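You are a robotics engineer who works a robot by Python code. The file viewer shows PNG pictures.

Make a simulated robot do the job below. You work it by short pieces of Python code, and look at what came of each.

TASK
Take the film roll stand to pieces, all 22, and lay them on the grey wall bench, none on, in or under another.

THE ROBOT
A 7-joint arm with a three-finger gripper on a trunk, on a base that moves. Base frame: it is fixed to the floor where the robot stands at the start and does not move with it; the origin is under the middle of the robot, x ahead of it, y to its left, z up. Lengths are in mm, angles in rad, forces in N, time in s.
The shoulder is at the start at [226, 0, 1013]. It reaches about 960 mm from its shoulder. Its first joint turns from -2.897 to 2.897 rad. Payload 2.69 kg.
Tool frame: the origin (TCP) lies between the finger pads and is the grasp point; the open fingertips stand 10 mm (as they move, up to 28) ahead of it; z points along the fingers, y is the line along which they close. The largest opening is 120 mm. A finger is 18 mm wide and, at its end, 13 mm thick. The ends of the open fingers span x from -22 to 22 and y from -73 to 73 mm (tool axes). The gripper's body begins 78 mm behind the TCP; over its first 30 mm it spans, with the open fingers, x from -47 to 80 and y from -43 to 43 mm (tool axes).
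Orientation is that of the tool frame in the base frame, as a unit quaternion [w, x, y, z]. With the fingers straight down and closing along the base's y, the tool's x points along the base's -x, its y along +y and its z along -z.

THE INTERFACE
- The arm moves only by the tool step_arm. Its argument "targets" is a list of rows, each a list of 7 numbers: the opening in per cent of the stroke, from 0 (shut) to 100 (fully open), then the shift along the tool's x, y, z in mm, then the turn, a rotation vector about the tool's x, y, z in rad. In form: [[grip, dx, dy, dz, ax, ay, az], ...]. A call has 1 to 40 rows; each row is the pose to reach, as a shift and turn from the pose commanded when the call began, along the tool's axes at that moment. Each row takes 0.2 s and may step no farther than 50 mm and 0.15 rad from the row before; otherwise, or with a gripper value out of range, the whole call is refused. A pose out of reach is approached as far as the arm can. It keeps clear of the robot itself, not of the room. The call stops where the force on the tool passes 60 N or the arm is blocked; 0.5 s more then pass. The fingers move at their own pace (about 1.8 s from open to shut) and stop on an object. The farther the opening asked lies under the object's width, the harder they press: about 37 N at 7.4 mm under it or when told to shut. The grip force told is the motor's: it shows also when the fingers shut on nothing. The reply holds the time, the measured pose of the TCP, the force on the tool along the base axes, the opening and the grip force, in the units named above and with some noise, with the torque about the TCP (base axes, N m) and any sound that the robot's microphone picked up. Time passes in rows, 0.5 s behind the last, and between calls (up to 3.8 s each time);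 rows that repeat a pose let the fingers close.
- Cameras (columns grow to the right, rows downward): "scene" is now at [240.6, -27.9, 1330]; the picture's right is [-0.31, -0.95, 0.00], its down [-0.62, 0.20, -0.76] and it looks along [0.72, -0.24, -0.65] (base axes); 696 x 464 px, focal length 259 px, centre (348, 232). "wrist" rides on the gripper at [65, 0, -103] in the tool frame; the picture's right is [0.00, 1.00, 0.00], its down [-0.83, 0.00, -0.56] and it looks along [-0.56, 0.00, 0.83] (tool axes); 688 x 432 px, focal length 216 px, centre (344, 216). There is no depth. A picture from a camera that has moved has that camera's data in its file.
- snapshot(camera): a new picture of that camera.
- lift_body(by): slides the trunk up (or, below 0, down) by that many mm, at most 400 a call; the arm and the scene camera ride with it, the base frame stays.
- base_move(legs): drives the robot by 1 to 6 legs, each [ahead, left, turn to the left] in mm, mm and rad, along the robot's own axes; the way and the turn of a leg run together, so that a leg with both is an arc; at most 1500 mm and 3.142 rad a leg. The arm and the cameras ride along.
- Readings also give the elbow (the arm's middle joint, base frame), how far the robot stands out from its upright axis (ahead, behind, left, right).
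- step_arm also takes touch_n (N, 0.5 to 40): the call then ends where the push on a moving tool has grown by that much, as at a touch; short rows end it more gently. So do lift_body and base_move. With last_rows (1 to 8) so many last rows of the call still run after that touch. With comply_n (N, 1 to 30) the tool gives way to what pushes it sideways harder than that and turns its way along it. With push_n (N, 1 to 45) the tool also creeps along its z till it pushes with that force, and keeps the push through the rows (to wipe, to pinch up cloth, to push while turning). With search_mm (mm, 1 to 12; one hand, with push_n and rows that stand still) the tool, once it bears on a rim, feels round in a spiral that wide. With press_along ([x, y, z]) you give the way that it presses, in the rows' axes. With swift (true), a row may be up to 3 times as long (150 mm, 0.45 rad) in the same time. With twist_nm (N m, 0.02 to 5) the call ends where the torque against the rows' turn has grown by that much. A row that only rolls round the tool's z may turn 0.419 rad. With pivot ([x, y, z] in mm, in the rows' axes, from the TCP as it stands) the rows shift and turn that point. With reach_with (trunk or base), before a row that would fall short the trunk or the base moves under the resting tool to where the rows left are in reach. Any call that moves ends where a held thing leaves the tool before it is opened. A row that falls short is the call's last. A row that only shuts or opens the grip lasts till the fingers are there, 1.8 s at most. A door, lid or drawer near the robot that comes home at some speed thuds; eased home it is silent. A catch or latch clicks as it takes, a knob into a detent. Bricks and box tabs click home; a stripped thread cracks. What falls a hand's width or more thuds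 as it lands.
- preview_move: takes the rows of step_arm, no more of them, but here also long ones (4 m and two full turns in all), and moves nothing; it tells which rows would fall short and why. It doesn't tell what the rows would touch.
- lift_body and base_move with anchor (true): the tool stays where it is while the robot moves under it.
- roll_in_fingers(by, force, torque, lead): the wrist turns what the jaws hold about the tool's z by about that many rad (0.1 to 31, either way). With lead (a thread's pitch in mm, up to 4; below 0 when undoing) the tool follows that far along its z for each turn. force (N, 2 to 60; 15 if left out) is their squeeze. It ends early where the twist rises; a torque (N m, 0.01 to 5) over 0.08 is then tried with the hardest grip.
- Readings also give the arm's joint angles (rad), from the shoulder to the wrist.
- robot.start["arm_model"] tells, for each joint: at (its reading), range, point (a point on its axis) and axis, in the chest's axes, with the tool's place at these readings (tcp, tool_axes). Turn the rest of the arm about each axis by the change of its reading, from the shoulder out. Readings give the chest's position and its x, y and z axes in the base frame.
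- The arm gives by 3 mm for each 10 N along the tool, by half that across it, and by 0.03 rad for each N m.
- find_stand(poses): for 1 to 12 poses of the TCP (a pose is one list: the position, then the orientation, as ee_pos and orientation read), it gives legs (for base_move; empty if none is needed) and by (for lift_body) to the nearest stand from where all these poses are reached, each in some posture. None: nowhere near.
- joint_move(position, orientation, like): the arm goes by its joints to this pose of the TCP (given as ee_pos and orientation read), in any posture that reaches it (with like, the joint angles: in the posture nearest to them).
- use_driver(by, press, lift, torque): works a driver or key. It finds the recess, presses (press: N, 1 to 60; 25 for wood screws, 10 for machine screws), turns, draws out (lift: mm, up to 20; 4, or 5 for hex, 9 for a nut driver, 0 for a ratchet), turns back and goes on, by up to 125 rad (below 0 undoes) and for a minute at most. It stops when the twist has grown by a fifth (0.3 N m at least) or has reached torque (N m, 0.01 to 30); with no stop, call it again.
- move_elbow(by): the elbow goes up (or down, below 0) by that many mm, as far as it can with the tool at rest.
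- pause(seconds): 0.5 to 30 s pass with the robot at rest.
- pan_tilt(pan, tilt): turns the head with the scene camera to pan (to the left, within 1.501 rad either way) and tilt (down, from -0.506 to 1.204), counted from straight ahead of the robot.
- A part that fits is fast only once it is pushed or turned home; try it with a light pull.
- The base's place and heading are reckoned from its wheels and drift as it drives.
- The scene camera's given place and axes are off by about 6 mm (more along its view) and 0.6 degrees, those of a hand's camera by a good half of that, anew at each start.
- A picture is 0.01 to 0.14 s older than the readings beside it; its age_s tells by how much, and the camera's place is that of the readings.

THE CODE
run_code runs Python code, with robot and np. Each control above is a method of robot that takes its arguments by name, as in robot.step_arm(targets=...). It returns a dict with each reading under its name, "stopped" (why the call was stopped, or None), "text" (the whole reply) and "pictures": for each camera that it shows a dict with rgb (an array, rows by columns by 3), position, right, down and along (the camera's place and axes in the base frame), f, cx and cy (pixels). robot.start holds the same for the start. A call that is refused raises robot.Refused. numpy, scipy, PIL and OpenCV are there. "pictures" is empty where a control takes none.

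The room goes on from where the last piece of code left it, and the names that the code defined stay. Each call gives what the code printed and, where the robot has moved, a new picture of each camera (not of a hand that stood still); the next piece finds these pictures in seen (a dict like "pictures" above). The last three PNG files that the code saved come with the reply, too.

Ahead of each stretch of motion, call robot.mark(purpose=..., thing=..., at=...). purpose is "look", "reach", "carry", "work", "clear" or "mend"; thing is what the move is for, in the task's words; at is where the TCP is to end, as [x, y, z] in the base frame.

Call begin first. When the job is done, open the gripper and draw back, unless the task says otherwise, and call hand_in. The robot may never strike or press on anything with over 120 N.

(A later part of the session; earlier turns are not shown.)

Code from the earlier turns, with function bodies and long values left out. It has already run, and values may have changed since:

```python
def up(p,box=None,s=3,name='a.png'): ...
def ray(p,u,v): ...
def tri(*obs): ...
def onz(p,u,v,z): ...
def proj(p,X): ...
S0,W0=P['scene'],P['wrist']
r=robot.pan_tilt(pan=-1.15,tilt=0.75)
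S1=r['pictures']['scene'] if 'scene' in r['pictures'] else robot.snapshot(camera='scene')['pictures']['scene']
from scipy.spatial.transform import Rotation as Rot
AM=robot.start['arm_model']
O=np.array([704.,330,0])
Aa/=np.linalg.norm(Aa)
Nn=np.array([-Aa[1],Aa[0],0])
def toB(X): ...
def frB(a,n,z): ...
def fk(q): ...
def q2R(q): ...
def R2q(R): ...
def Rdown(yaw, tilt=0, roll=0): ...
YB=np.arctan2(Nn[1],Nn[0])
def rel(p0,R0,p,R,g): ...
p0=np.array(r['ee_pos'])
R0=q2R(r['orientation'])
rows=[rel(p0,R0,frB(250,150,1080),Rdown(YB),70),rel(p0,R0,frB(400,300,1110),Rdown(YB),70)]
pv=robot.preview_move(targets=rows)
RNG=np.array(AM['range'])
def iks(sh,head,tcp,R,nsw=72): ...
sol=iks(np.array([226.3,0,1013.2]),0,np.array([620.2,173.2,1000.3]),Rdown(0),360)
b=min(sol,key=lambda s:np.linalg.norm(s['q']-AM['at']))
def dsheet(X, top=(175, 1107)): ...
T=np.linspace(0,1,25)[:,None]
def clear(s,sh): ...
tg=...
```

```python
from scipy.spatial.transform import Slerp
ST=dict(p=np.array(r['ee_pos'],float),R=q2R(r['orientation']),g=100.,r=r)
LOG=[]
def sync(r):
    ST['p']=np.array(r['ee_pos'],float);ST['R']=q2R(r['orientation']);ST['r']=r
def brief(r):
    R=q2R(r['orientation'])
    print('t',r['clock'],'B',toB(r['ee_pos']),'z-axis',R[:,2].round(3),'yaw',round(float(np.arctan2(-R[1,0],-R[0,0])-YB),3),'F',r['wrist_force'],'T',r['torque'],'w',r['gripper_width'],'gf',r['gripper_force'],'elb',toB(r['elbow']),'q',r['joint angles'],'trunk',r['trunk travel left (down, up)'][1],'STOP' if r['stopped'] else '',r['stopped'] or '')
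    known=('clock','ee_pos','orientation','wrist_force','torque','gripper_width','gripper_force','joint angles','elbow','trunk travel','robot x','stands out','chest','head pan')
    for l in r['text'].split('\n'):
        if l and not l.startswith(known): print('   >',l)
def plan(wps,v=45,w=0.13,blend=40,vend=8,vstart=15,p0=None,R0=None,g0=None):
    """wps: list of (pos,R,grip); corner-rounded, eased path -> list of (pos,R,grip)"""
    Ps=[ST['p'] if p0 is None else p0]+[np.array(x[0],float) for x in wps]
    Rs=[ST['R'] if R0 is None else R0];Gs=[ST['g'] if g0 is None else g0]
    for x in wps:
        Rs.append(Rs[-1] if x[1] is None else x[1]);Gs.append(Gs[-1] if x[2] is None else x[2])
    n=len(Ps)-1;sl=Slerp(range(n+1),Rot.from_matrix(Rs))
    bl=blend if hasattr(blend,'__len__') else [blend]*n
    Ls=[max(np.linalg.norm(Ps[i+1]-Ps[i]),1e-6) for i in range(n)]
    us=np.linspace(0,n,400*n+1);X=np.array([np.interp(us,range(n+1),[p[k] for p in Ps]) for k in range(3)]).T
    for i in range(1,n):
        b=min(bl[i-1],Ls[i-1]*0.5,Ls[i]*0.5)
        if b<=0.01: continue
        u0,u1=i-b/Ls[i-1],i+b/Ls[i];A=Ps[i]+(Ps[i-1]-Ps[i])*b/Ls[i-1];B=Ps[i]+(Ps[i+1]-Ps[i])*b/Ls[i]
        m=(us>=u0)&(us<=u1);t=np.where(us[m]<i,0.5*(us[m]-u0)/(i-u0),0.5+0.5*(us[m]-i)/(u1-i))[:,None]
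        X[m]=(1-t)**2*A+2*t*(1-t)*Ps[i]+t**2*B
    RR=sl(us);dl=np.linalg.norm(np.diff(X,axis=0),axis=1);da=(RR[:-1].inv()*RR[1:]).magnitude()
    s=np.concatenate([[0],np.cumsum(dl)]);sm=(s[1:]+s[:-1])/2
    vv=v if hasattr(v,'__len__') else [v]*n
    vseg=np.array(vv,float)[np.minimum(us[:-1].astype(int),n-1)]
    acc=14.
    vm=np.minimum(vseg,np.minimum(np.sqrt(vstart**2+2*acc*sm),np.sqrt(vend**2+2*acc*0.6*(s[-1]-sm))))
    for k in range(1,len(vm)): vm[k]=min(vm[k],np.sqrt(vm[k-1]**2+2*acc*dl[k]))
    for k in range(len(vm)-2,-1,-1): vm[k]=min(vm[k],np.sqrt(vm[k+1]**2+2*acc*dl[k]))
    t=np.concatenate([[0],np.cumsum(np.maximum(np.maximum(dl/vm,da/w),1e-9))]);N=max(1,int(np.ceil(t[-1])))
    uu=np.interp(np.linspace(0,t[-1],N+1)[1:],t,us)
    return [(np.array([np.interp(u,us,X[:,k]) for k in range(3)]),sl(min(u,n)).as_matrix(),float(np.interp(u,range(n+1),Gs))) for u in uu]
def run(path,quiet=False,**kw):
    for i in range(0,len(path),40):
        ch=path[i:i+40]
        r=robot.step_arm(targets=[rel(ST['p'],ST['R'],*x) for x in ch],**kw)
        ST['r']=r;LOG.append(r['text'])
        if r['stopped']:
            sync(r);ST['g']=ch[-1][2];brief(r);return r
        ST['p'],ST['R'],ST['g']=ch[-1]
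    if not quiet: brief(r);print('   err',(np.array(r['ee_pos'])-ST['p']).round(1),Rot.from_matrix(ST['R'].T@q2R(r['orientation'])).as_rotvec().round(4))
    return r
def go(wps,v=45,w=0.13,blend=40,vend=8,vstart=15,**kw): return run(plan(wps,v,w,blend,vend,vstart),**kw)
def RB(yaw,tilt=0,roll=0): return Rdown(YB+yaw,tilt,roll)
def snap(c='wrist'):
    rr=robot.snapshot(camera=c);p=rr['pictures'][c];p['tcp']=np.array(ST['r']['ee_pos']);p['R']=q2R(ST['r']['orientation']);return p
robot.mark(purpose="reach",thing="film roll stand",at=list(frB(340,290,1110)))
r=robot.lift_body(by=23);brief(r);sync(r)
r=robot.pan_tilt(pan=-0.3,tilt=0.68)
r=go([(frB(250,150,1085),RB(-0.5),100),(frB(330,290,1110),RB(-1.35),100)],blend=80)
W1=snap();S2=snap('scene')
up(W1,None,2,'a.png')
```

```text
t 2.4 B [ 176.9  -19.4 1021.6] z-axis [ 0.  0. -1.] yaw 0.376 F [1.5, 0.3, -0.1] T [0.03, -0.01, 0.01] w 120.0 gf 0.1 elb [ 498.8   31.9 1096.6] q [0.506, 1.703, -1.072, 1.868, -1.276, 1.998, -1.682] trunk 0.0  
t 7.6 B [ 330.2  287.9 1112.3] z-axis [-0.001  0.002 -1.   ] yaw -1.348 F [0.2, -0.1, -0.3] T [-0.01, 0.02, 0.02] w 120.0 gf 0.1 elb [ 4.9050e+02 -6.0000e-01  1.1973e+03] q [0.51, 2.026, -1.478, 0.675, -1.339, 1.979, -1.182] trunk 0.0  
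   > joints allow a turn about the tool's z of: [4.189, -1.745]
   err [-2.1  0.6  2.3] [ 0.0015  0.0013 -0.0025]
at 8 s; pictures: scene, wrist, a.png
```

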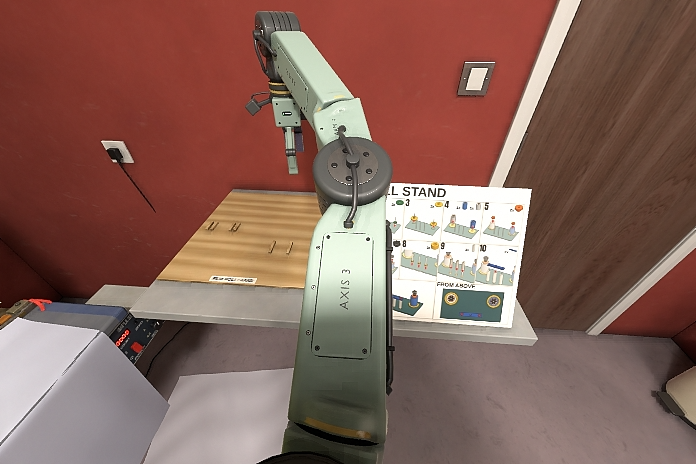

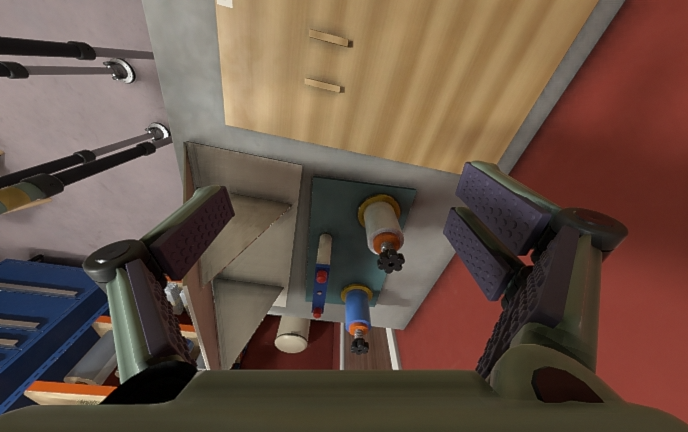

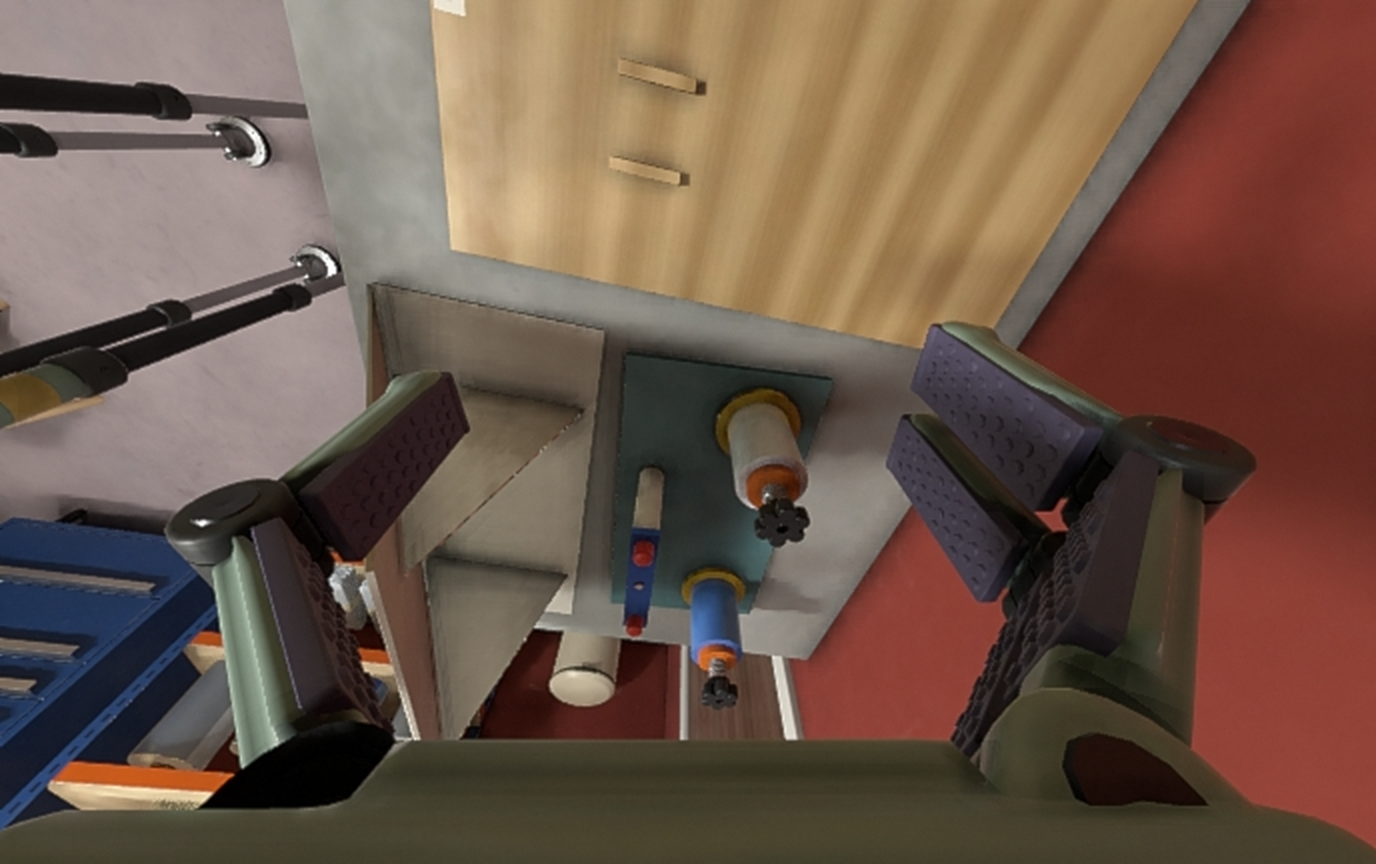

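```python
up(W1,(290,160,450,370),7,'a.png')
up(W0,(0,200,140,410),7,'b.png')
up(W1,(150,100,330,380),5,'c.png')
def T2(*o):
    X,e=tri(*o);return toB(X),e
print('boardFR',T2((W0,148.75,177.5),(W1,225,125),(S0,304.7,275)))
print('footFL',T2((W0,100,104),(W1,186,141.5)))
print('footBL',T2((W0,128,237),(W1,302.5,165)))
print('knob',T2((W0,8,385),(W1,391,261)))
print('rib',T2((W0,58,217),(W1,291,205)))
print({a:b for a,b in W1.items() if a!='rgb'})
```

```text
boardFR (array([378.9, 104.6, 852.4]), [7.0, 1.6, 7.7])
footFL (array([421.5,  41. , 852.2]), [1.8, 1.8])
footBL (array([420. , 231.6, 850.8]), [2.8, 2.8])
knob (array([473.8, 388.8, 992.1]), [0.6, 0.6])
rib (array([501. , 220.8, 856.1]), [1.1, 1.1])
{'position': array([ 859.7,  -20.5, 1213.1]), 'right': array([ 0.9888, -0.1494, -0.0026]), 'down': array([-0.1228, -0.8223,  0.5556]), 'along': array([-0.0852, -0.5491, -0.8314]), 'f': 216.2, 'cx': 344.0, 'cy': 216.0, 'age_s': 0.038, 'tcp': array([ 850.4,  -82.9, 1112.3]), 'R': array([[ 0.15229882,  0.98833364, -0.00130215],
       [ 0.98833364, -0.15229682,  0.00151818],
       [ 0.00130215, -0.00151818, -0.999998  ]])}
at 8 s; pictures: a.png, b.png, c.png
```

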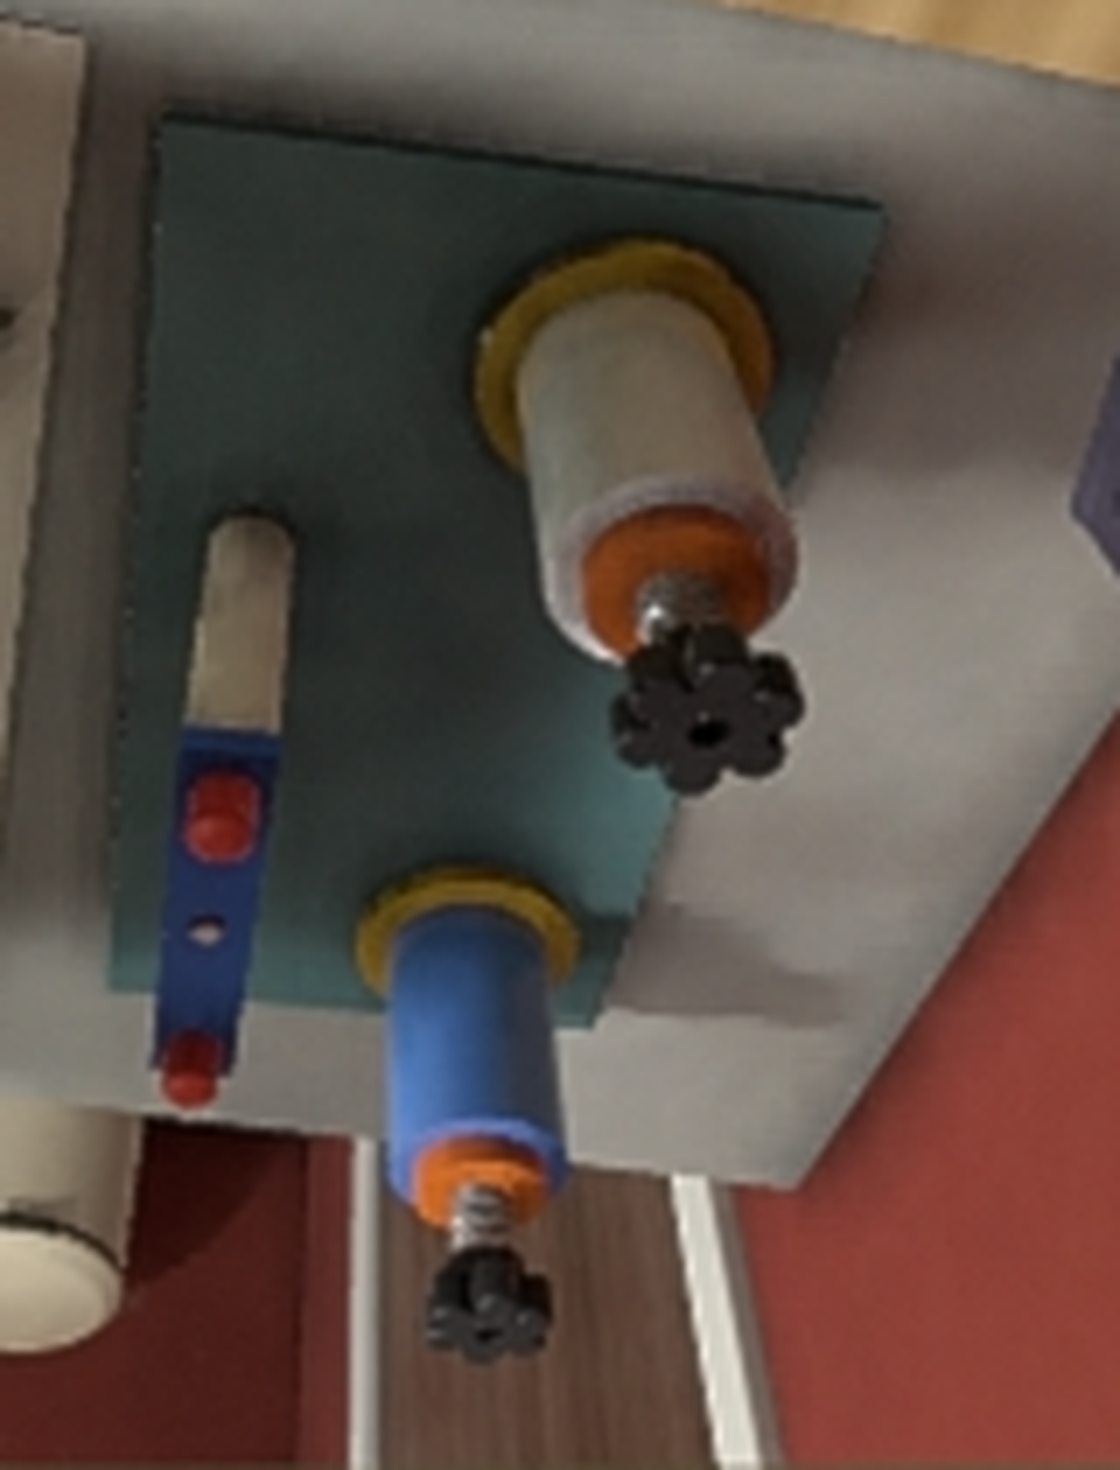

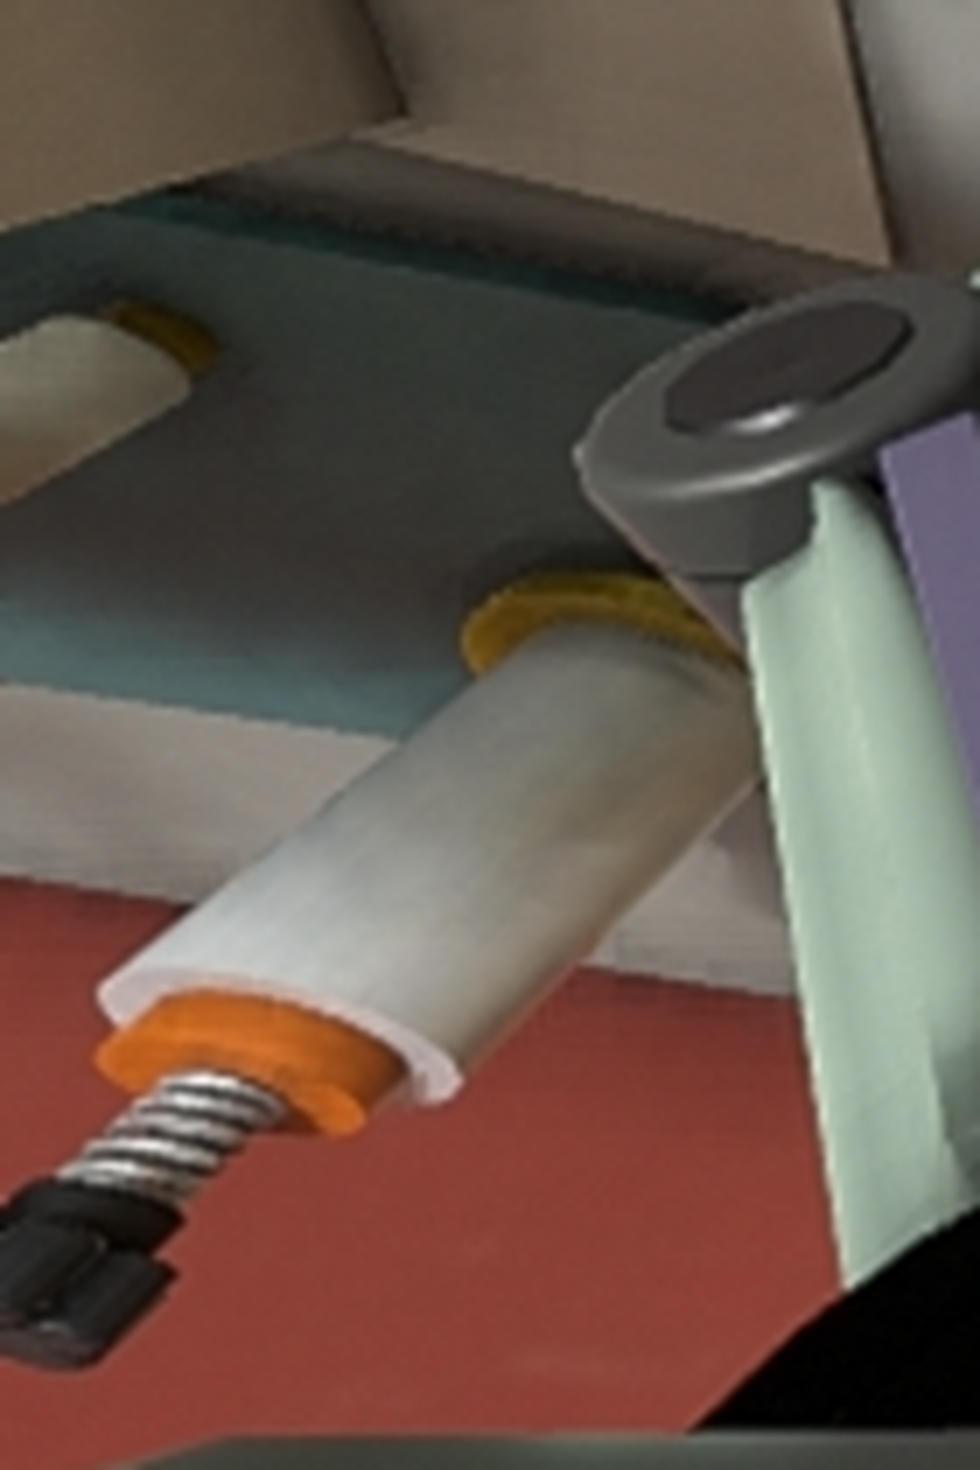

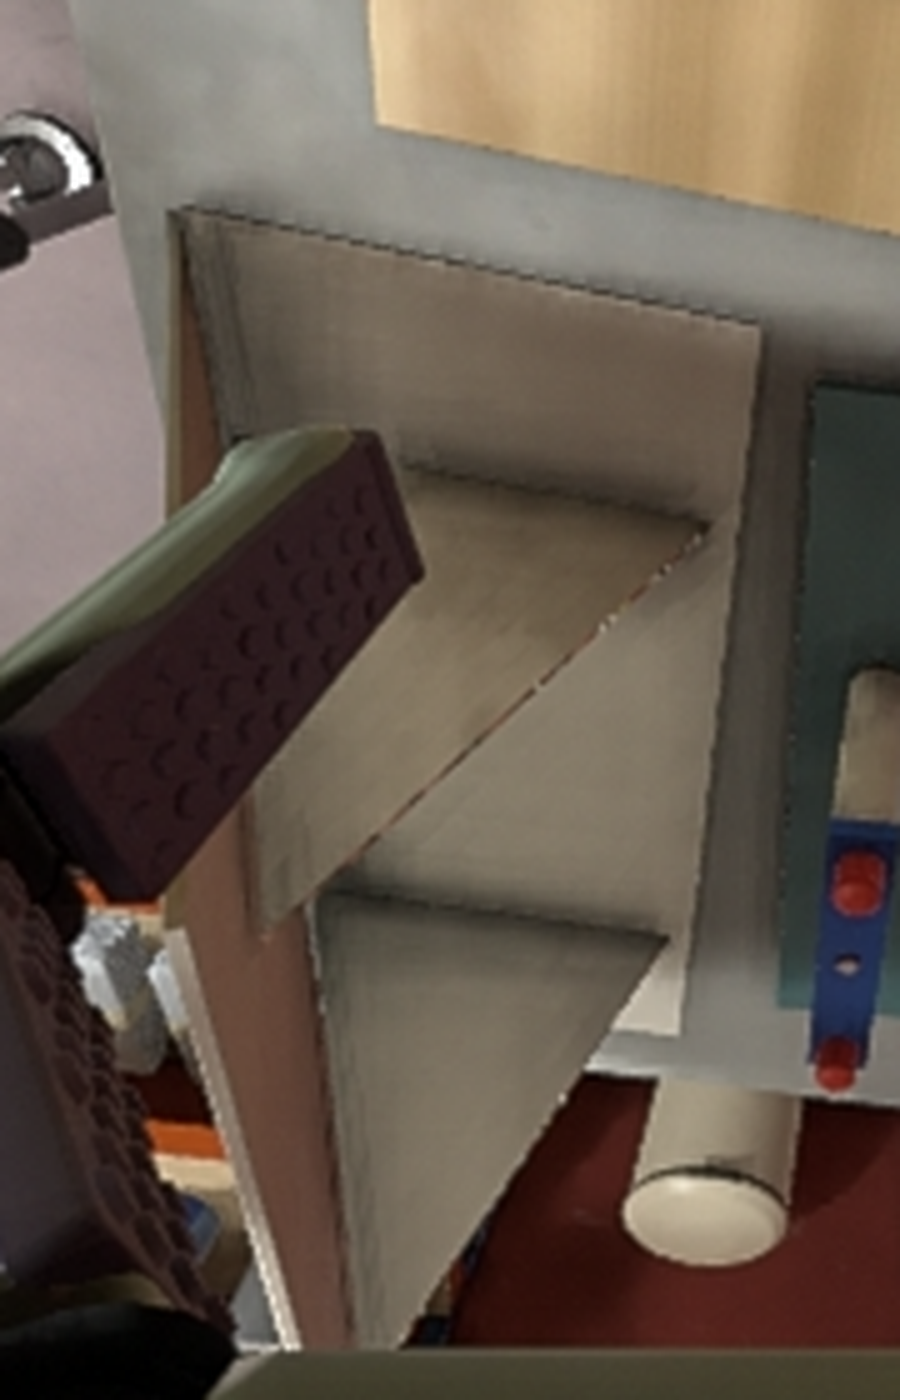

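```python
print('sheetTL',T2((W1,185.6,286.4),(S0,319,162)))
def oB(p,u,v,z): return toB(onz(p,u,v,z))
for n,(u,v) in dict(p1=(313.1,177.4),p2=(416.6,190),p3=(305.4,301.4),p4=(375,307)).items(): print(n,oB(W1,u,v,856))
for n,(u,v) in dict(benchBR=(404.5,330),wall1=(455,256),wall2=(624,0),wall3=(500,182),front1=(142,0),front2=(170,138),footBR=(286.4,307),benchR=(310,320),boardBR=(495,178),boardB=(598,0),boardF=(216,0)).items(): print(n,oB(W1,u,v,850))
for z in (990,1000,1010):
    print(z,'knobL',oB(W1,390.7,264.6,z),'knobR',oB(W1,359.6,350.7,z))
print('discL',oB(W1,379.3,213,870),'discR',oB(W1,357,295.5,870))
for z in (940,950,960,970): print(z,'cap1',oB(W1,321.4,279.7,z),'cap2',oB(W1,317,315.7,z),'mid',oB(W1,319.3,292.9,z-12))
print('roller',oB(W1,325.7,239,862), T2((W1,325.7,239),(W0,18,251)))
print('coneL',T2((W1,387.2,243),(W0,32,354)))
print('rollL',T2((W1,386.5,242),(W0,40,349)))
for n,(u,v) in dict(FL=(128,309),FR=(538,338),bFL=(155,279),bBL=(233,189),sBR=(512,327)).items(): print(n,oB(S2,u,v,850))
up(S2,(370,170,550,340),8,'a.png')
```

```text
sheetTL (array([ 422.1,  184.5, 1103.4]), [6.8, 6.8])
p1 [433.6 254.3 856. ]
p2 [415.4 443.2 856. ]
p3 [795.6 286.8 856. ]
p4 [776.9 477.4 856. ]
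benchBR [879.1 606.5 850. ]
wall1 [555.7 600.7 850. ]
wall2 [123.1 586.2 850. ]
wall3 [368.5 587.6 850. ]
front1 [253.7  17.6 850. ]
front2 [420.5  16.3 850. ]
footBR [842.3 238.3 850. ]
benchR [891.5 311.9 850. ]
boardBR [363.5 574.  850. ]
boardB [130.1 555.8 850. ]
boardF [233.6 105.2 850. ]
990 knobL [482. 392. 990.] knobR [742.4 416.  990. ]
1000 knobL [ 472.4  386.7 1000. ] knobR [ 721.2  409.6 1000. ]
1010 knobL [ 462.9  381.3 1010. ] knobR [ 699.9  403.2 1010. ]
discL [470.7 387.6 870. ] discR [720.8 410.4 870. ]
940 cap1 [597.8 304.6 940. ] cap2 [717.  315.1 940. ] mid [653.9 308.7 928. ]
950 cap1 [585.8 303.5 950. ] cap2 [700.6 313.6 950. ] mid [640.4 307.5 938. ]
960 cap1 [573.7 302.4 960. ] cap2 [684.2 312.1 960. ] mid [626.8 306.2 948. ]
970 cap1 [561.7 301.2 970. ] cap2 [667.8 310.6 970. ] mid [613.4 305.  958. ]
roller [563.  300.9 862. ] (array([559.5, 300.1, 867.6]), [0.9, 0.9])
coneL (array([477.3, 387.9, 955.7]), [5.5, 5.5])
rollL (array([478. , 389.3, 949.1]), [3.2, 3.2])
FL [-21.2   8.8 850. ]
FR [869.6   7.1 850. ]
bFL [-17.7  97.4 850. ]
bBL [-11.7 553.3 850. ]
sBR [826.6  28.6 850. ]
at 8 s; pictures: a.png
```

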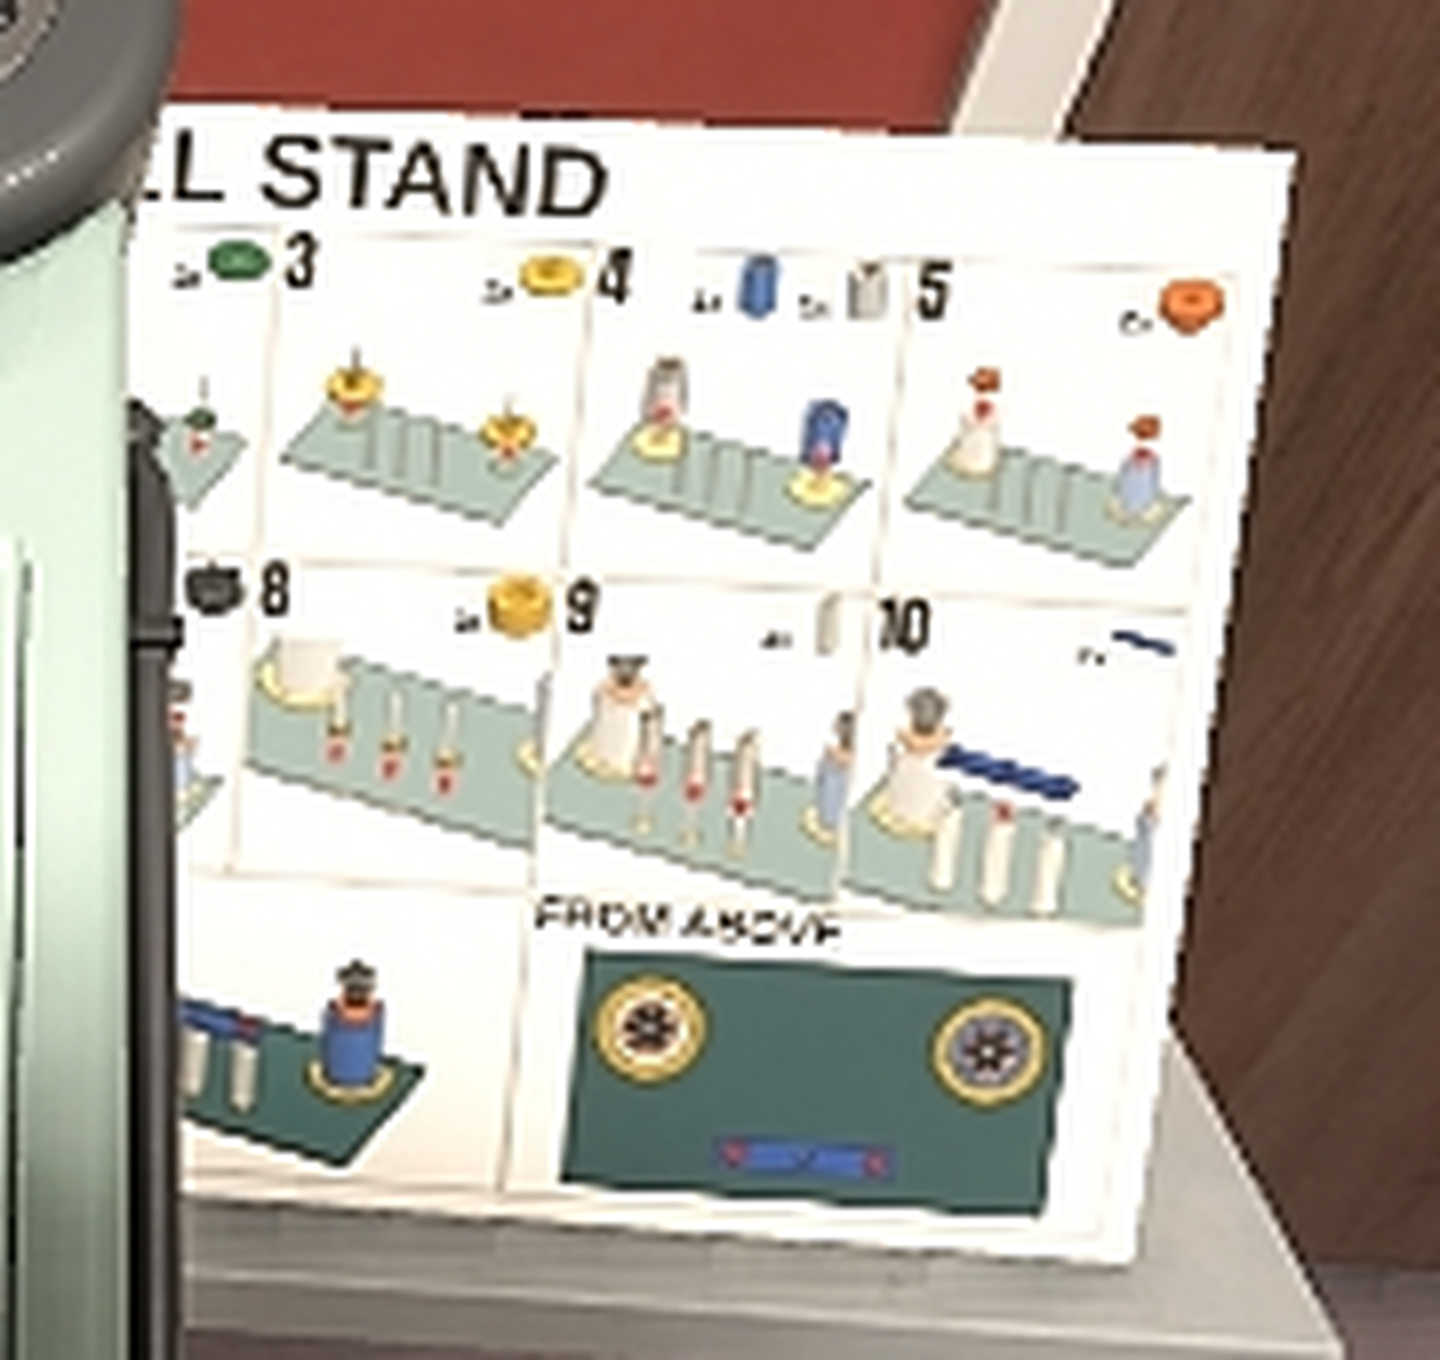

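```python
def dsheet(X,top=(183,1105)):
    X=np.atleast_2d(X);da=np.maximum(0,np.maximum(418-X[:,0],X[:,0]-835))
    p=np.array([37,850.]);q=np.array(top,float);t=np.clip(((X[:,1:]-p)@(q-p))/((q-p)@(q-p)),0,1)
    return np.hypot(da,np.linalg.norm(X[:,1:]-(p+t[:,None]*(q-p)),axis=1))
tg=dict(spL=(472,387,885),spR=(721,410,885),r1=(560,301,885),r3=(666,310,885),spRhi=(721,410,1060),B1=(430,510,878),B2=(780,520,878),F0=(20,55,878),F1=(200,55,878),F2=(370,55,878))
print(list(tg))
for sa in (300,380,450,520,600,700,800):
  for sn in (-230,-190,-150,-110):
    sh=np.array([sa,sn,1036.]);o=[]
    for k,t in tg.items():
        ss=iks(sh,np.pi/2,np.array(t,float),Rdown(0.3),48)
        L=[clear(s,sh) for s in ss if s['sw']<=0];Rr=[clear(s,sh) for s in ss if s['sw']>=0]
        o.append('%4s/%-4s'%('--' if not L else int(max(L)),'--' if not Rr else int(max(Rr))))
    print(sa,sn,' '.join(o))
```

```text
['spL', 'spR', 'r1', 'r3', 'spRhi', 'B1', 'B2', 'F0', 'F1', 'F2']
300 -230   70/28     --/--     26/4      22/7      --/--     --/--     --/--    289/93    196/130    74/74  
300 -190   91/32     --/--     34/2      33/3      --/--     28/-23    --/--    257/76    196/117    --/--  
300 -150  107/30    -28/0      51/5      46/0      --/--    106/8      --/--    225/69     --/--     --/--  
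300 -110  121/38     10/33     63/0      63/4      27/38    149/30     --/--    194/65     --/--     --/--  
380 -230   61/26     --/--     20/3      26/4      --/--     --/--     --/--    271/77    196/101    74/74  
380 -190   78/28      7/13     31/7      35/2      --/--     16/-28    --/--    236/63    196/86     --/--  
380 -150   95/38     28/38     44/1      50/6      46/77     80/18     --/--    202/60    196/71     --/--  
380 -110  107/30     26/32     57/4      59/0      46/93    114/37     --/--    168/50     --/--     --/--  
450 -230   44/31      8/1      18/7      22/2      --/--     --/--     --/--    269/101   196/84     74/74  
450 -190   63/33     37/34     18/2      35/7      54/82    -14/-30    --/--    234/54    196/69     --/--  
450 -150   79/45     24/31     32/6      40/1      49/99     46/18     --/--    199/48    196/56     --/--  
450 -110   88/39     26/29     46/9      55/4      43/99     80/22    -38/-50   164/39    164/52     --/--  
520 -230   31/34     35/26     15/10     22/6      60/68     --/--     --/--    269/96    196/73     74/73  
520 -190   43/38     46/38     13/7      32/11     55/96    -32/-41    --/--    234/78    196/56     74/70  
520 -150   60/51     41/41     20/12     34/6      44/96     15/11    -49/-52   199/66    196/46     --/--  
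520 -110   68/34     35/38     26/16     46/9      51/103    44/34      1/-5    164/62    164/42     --/--  
600 -230   32/42     45/38     10/15     19/11     74/92     --/--     --/--    269/164   196/63     74/69  
600 -190   36/52     48/37      7/13     17/7      55/88     --/--     --/--    234/123   196/45     74/65  
600 -150   36/44     34/37     12/20     25/12     56/93      0/-6    -29/-25   199/82    196/35     74/54  
600 -110   37/22     43/47     16/26     34/16     58/96     35/35     26/23    164/70    164/36     74/41  
700 -230   27/39     39/38      5/20     13/17     80/85     --/--     --/--     --/--    196/85     74/66  
700 -190   25/38     49/46      0/20      9/15     71/79     --/--    -51/-51    --/--    196/69     74/55  
700 -150   24/25     51/47      4/31     15/22     72/87    -50/-48     1/3     175/109   196/54     74/43  
700 -110   32/39     56/61      7/42     20/29     46/77      2/6      29/28    164/88    164/46     74/33  
800 -230   -4/2      34/40      0/20      7/21     96/83     --/--     --/--     --/--    189/128    74/69  
800 -190   26/36     41/52      3/33      2/22     85/77     --/--    -47/-48    --/--    189/119    74/42  
800 -150   33/37     41/64     -1/36      6/39     88/94     --/--      7/15     --/--    189/95     74/31  
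800 -110   33/40     52/82      1/46     10/46     90/111    --/--     31/54     --/--    164/81     74/30
at 8 s; pictures: none, as the robot has not moved
```

```python
WALL=592
def clear2(s,sh):
    return min(clear(s,sh),WALL-s['E'][1]-75)
tg=dict(spL=(472,387,885),spR=(721,410,885),r1=(560,301,885),r3=(666,310,885),spLhi=(472,387,1060),G=(398,300,878),B1=(430,510,878),B2=(780,520,878),R1=(840,280,878),R2=(840,450,878),F2=(370,55,878))
print(list(tg))
for sa,sn,hd in [(600,-60,90),(700,-60,90),(780,-60,100),(850,-60,110),(920,-60,120),(920,20,130),(1000,-20,135),(1000,80,145),(1050,150,160),(1050,250,170),(1100,250,170),(1000,300,165),(1080,330,160),(300,-60,80),(200,-60,70),(380,-60,80),(450,-60,90)]:
    sh=np.array([sa,sn,1036.]);o=[]
    for k,t in tg.items():
        ss=iks(sh,np.radians(hd),np.array(t,float),Rdown(np.radians(hd)),48)
        L=[clear2(s,sh) for s in ss if s['sw']<=0];Rr=[clear2(s,sh) for s in ss if s['sw']>=0]
        o.append('%4s/%-4s'%('--' if not L else int(max(L)),'--' if not Rr else int(max(Rr))))
    print('%4d %4d'%(sa,sn),' '.join(o))
```

```text
['spL', 'spR', 'r1', 'r3', 'spLhi', 'G', 'B1', 'B2', 'R1', 'R2', 'F2']
 600  -60   47/35     31/40     21/35     44/21    116/33     35/30     42/24     18/30     23/4      14/55     --/--  
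 700  -60   24/12     33/66     10/55     26/38    102/13      6/9      32/18     35/51     40/22     34/95     74/16  
 780  -60   31/19     47/86      4/41     15/55    115/23      0/20      8/9      27/61     25/35     46/104    74/14  
 850  -60   23/7      38/99      0/45      9/68    108/15     -4/10    -50/-33    21/84     12/43     48/115    74/13  
 920  -60   36/28     30/125    -2/61      4/77     82/25      4/29     --/--     35/115     3/46     52/140    74/31  
 920   20   26/8      41/81      0/43      8/77     71/5       5/-11    -8/-30    36/81      6/47     36/81     74/0   
1000  -20   32/19     27/154     4/69      2/77     33/29      1/-6     --/--     22/155    -2/47     39/162    74/46  
1000   80   39/68     37/118     0/69      6/77     47/45     11/31     -2/20     15/118    --/--     37/118    74/2   
1050  150   18/102    37/56      1/69      6/64     23/91      8/68     52/72      7/59     --/--     36/89     57/-18 
1050  250   12/64     42/-38     6/18     11/-16     6/59      8/68     71/82      5/-33    --/--     30/-10   -15/-46 
1100  250   30/106    40/-36    17/57     10/-3     30/114    57/68    120/130    31/-44     6/-30    55/-30    --/--  
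1000  300   -2/-10    26/-84    10/-29    14/-62     0/-8     -3/68     48/-9      0/-63    --/--     --/--    -20/14  
1080  330   38/26     46/-106   25/4      16/-58    35/27     38/68    117/40     42/-119   --/--     58/-110   --/--  
 300  -60  134/29     42/43     69/2      77/8     156/98     68/9     147/41     --/--     25/-3     --/--     --/--  
 200  -60  142/35     -2/-15    69/-2     77/10    193/100    68/0     209/28     --/--     --/--     --/--     --/--  
 380  -60  114/39     22/30     67/7      64/3     121/78     67/20    107/26    -30/-43    12/-10    -1/-5     --/--  
 450  -60   95/50     22/39     49/13     54/7     108/58     60/34     83/31      9/10     21/-6     16/39     --/--
at 8 s; pictures: none, as the robot has not moved
```

```python
for n,(u,v) in dict(pa=(318,11),pb=(470,55),pc=(421,173),pd=(302,145)).items(): print(n,oB(W0,u,v,0))
for n,(u,v) in dict(a=(696,464),b=(400,464),c=(550,464),bin=(655,392)).items(): print(n,oB(S2,u,v,0))
for n,(u,v) in dict(cab1=(8,260),cab2=(90,256),cab3=(40,256),pal=(50,200),pal2=(3,152),cast1=(121,70),cast2=(158,131),bin=(294,318)).items(): print(n,oB(W1,u,v,0))
tg=dict(knob=(472,387,1010),lift=(472,387,1060),roll=(472,387,950),rol1=(560,301,950),rol3=(666,310,950),rol3h=(666,310,1060),via=(330,280,1040),F0=(20,55,885),F1=(120,55,885),F2=(220,55,885),F3=(320,55,885),G=(398,340,880))
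for sa,sn in [(420,-240),(360,-230),(300,-210),(420,-200),(460,-270)]:
    sh=np.array([sa,sn,1036.]);print(sa,sn)
    for k,t in tg.items():
        ss=[s for s in iks(sh,np.radians(111.5),np.array(t,float),Rdown(0.1),120) if s['sw']>=0 and s['q'][5]>0]
        print('  ',k,' '.join('%d:%d'%(s['E'][2],clear(s,sh)) for s in ss[::max(1,len(ss)//7)]))
```

```text
pa [ 360.2 -216.6    0. ]
pb [-258.5 -322.5    0. ]
pc [-358.2  190.6    0. ]
pd [280.6 285.9   0. ]
a [1853.2   23.4    0. ]
b [689.2 -65.1   0. ]
c [1279.1  -20.3    0. ]
bin [1907.5  284.2    0. ]
cab1 [ 2061.2 -2025.7     0. ]
cab2 [ 1866.2 -1377.8     0. ]
cab3 [ 1954.3 -1756.3     0. ]
pal [ 1367.6 -1424.8     0. ]
pal2 [ 1071.3 -1524.8     0. ]
cast1 [ 497.  -743.7    0. ]
cast2 [ 751.1 -641.     0. ]
bin [2350.8  243.1    0. ]
420 -240
   knob 1221:89 1209:80 1196:70 1183:59 1169:47 1155:34 1140:22 1126:8 1112:-4 1098:-18
   lift 1222:107 1211:97 1200:87 1189:75 1177:64 1165:51 1153:39
   roll 1216:62 1196:49 1174:33 1151:16 1127:-3 1102:-22 1077:-41 1054:-46
   rol1 1224:49 1205:43 1185:36 1165:27 1143:18 1121:8 1099:-2 1077:-12 1056:-23
   rol3 1224:51 1200:42 1175:32 1148:20 1120:8 1091:-5 1064:-19
   rol3h 1229:122 1222:119 1215:115 1208:111 1201:107 1194:103 1187:99 1180:94 1173:89 1165:85 1158:80 1151:75 1143:69
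   via 1235:111 1226:106 1216:100 1206:93 1196:86 1186:78 1176:69 1166:60 1155:51 1145:42 1135:32 1124:23
   F0 1228:106 1194:67 1157:32 1118:6 1078:-13 1038:-30 999:-25
   F1 1220:88 1194:60 1166:34 1137:11 1108:-9 1078:-30 1048:-49 1018:-62 989:-74
   F2 1229:99 1201:84 1171:68 1141:44 1109:20 1078:-2 1046:-23 1015:-42 984:-56
   F3 1234:95 1205:90 1174:85 1143:79 1110:73 1078:60 1045:36 1013:13 981:-7
   G 1216:21 1190:9 1161:-6 1130:-25 1097:-44 1064:-49 1031:-49 1000:-47
360 -230
   knob 1222:90 1210:81 1197:71 1183:61 1169:49 1155:37 1140:24 1126:11 1111:-1 1097:-14
   lift 1223:108 1212:99 1201:89 1189:78 1177:66 1165:54 1153:42
   roll 1217:61 1197:49 1175:34 1152:17 1127:-1 1102:-20 1077:-40 1053:-46
   rol1 1222:48 1203:42 1184:35 1163:27 1142:18 1121:9 1099:0 1078:-10 1057:-20 1037:-30
   rol3 1221:50 1200:42 1177:33 1153:23 1127:12 1102:0 1076:-12 1051:-25
   rol3h 1227:121 1215:115 1203:108 1191:101 1178:93 1165:85 1152:76
   via 1229:109 1219:103 1208:97 1198:90 1187:83 1177:75 1166:67 1155:58 1144:50 1134:40 1123:31
   F0 1229:97 1204:69 1177:42 1150:18 1121:0 1092:-13 1063:-26 1034:-32 1006:-24 978:-13
   F1 1227:100 1200:71 1170:43 1140:18 1109:-4 1078:-25 1046:-46 1015:-61 985:-73
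   F2 1233:113 1204:99 1174:85 1142:71 1110:46 1078:22 1045:0 1013:-21 981:-41
   F3 1236:100 1206:97 1175:94 1143:89 1111:84 1078:78 1045:72 1012:57 980:33
   G 1220:21 1193:8 1163:-6 1131:-25 1098:-43 1064:-46 1030:-46 998:-47
300 -210
   knob 1225:92 1213:83 1199:73 1185:62 1170:51 1155:39 1140:26 1125:13 1110:0
   lift 1226:111 1215:101 1203:91 1191:80 1178:68 1165:56 1152:44
   roll 1221:63 1200:50 1177:35 1153:18 1127:0 1102:-19 1076:-38 1051:-49
   rol1 1220:47 1201:41 1182:34 1162:26 1142:19 1121:10 1100:0 1079:-8 1058:-17 1038:-27
   rol3 1217:50 1199:42 1179:34 1157:25 1134:14 1110:4 1087:-7 1063:-19
   rol3h 1223:119 1213:114 1203:108 1192:102 1182:95 1171:87 1160:80 1149:71
   via 1232:111 1221:106 1210:100 1200:94 1189:87 1177:80 1166:72 1155:64 1144:56 1133:47 1122:38
   F0 1226:86 1198:55 1169:27 1139:3 1109:-12 1078:-24 1047:-31 1016:-22 986:-8
   F1 1233:113 1204:83 1174:54 1142:28 1110:4 1078:-19 1045:-41 1013:-59 982:-72
   F2 1236:129 1207:116 1176:103 1144:89 1111:75 1078:54 1045:29 1012:5 980:-16
   F3 1237:103 1207:102 1176:101 1144:98 1111:95 1078:90 1044:85 1012:79 979:73
   G 1216:17 1187:3 1156:-12 1122:-30 1087:-47 1052:-48 1017:-49 984:-48
420 -200
   knob 1226:91 1210:79 1193:65 1176:51 1158:35 1140:18 1122:1 1105:-15
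   lift 1227:103 1219:96 1212:88 1204:81 1197:74 1189:66 1181:59 1173:52 1165:45 1157:38 1149:30 1142:22
   roll 1222:65 1205:54 1188:42 1169:28 1150:14 1130:-2 1110:-18 1090:-34 1071:-47 1051:-47
   rol1 1226:50 1204:42 1181:34 1158:24 1134:13 1110:2 1086:-9 1062:-22 1039:-34
   rol3 1222:49 1203:42 1184:35 1163:27 1142:18 1121:8 1099:-1 1078:-11 1057:-22 1037:-32
   rol3h 1233:123 1225:119 1217:115 1209:111 1200:106 1191:101 1183:96 1174:90 1165:85 1156:79 1148:73 1139:67
   via 1232:108 1221:101 1211:90 1200:79 1189:68 1178:57 1166:46 1155:36 1144:25 1133:15 1122:5
   F0 1222:76 1198:49 1173:23 1146:1 1119:-17 1092:-32 1064:-34 1036:-29 1009:-23 983:-16
   F1 1225:68 1197:37 1168:6 1139:-22 1108:-45 1078:-65 1047:-66 1017:-51 987:-49
   F2 1233:85 1204:66 1174:36 1142:8 1110:-15 1078:-38 1045:-59 1013:-71 982:-55
   F3 1236:91 1207:85 1176:79 1144:72 1111:53 1078:28 1045:3 1012:-19 980:-41
   G 1223:28 1193:13 1159:-4 1124:-27 1087:-48 1051:-47 1014:-49 980:-58
460 -270
   knob 1218:90 1206:81 1192:70 1177:57 1162:43 1146:27 1129:11 1113:-3
   lift 1216:108 1211:102 1205:96 1198:89 1191:81 1184:74 1177:65 1169:57 1161:48 1154:39
   roll 1214:62 1196:51 1174:35 1150:16 1124:-5 1097:-27 1071:-49 1046:-49
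   rol1 1226:50 1209:44 1190:38 1171:30 1151:21 1131:12 1110:2 1090:-7 1069:-18 1049:-28
   rol3 1217:49 1195:40 1171:30 1146:19 1119:7 1092:-5 1066:-18 1041:-31
   rol3h 1223:119 1217:116 1211:113 1205:109 1198:105 1192:101 1185:97 1179:93 1172:89 1165:84 1158:79 1152:74 1145:70
   via 1227:107 1218:102 1210:96 1201:90 1192:84 1183:76 1174:69 1164:61 1155:53 1146:45 1137:37 1128:29
   F0 1223:129 1193:95 1160:64 1126:38 1090:16 1054:1 1018:-12 984:-14
   F1 1223:111 1199:86 1173:62 1147:41 1120:20 1092:0 1064:-17 1036:-33 1009:-47 982:-53
   F2 1223:101 1196:87 1168:73 1138:52 1108:30 1078:8 1047:-10 1017:-28 988:-44
   F3 1230:93 1201:88 1172:83 1141:77 1109:71 1078:55 1046:33 1014:12 984:-6
   G 1214:20 1192:11 1168:-1 1142:-16 1114:-35 1085:-46 1056:-49 1027:-48 999:-49
at 8 s; pictures: none, as the robot has not moved
```

```python
robot.mark(purpose="reach",thing="left black knob",at=list(frB(472,387,1010)))
r=robot.base_move(legs=[[90,10,0]]);brief(r);sync(r);print(r['robot x, y, heading'],r['chest position'])
W2=snap()
r=go([(frB(440,385,1075),RB(-np.pi/2),75)])
W3=snap();S3=snap('scene')
up(W3,None,2,'a.png');up(W2,(260,130,460,370),5,'b.png')
```

```text
t 9.0 B [ 288.3  365.7 1111.2] z-axis [-0.002 -0.001 -1.   ] yaw -1.345 F [-0.6, -0.1, 0.6] T [-0.06, -0.01, -0.02] w 120.0 gf 0.1 elb [ 451.4   76.8 1199.9] q [0.51, 2.026, -1.478, 0.677, -1.34, 1.977, -1.182] trunk 1.0  
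[85.4, 7.5, 0.0] [213.4, 11.0, 1035.8]
t 10.5 B [ 440.   382.7 1077.2] z-axis [ 0.  0. -1.] yaw -1.569 F [-0.4, 0.3, 0.3] T [0.02, 0.04, 0.02] w 89.7 gf 0.0 elb [ 553.    66.1 1181.8] q [0.831, 1.976, -1.457, 0.833, -1.332, 1.92, -1.126] trunk 1.0  
   > joints allow a turn about the tool's z of: [4.189, -1.745]
   err [-2.1  0.9  2.2] [ 0.     -0.     -0.0019]
at 11 s; pictures: scene, wrist, a.png, b.png
```

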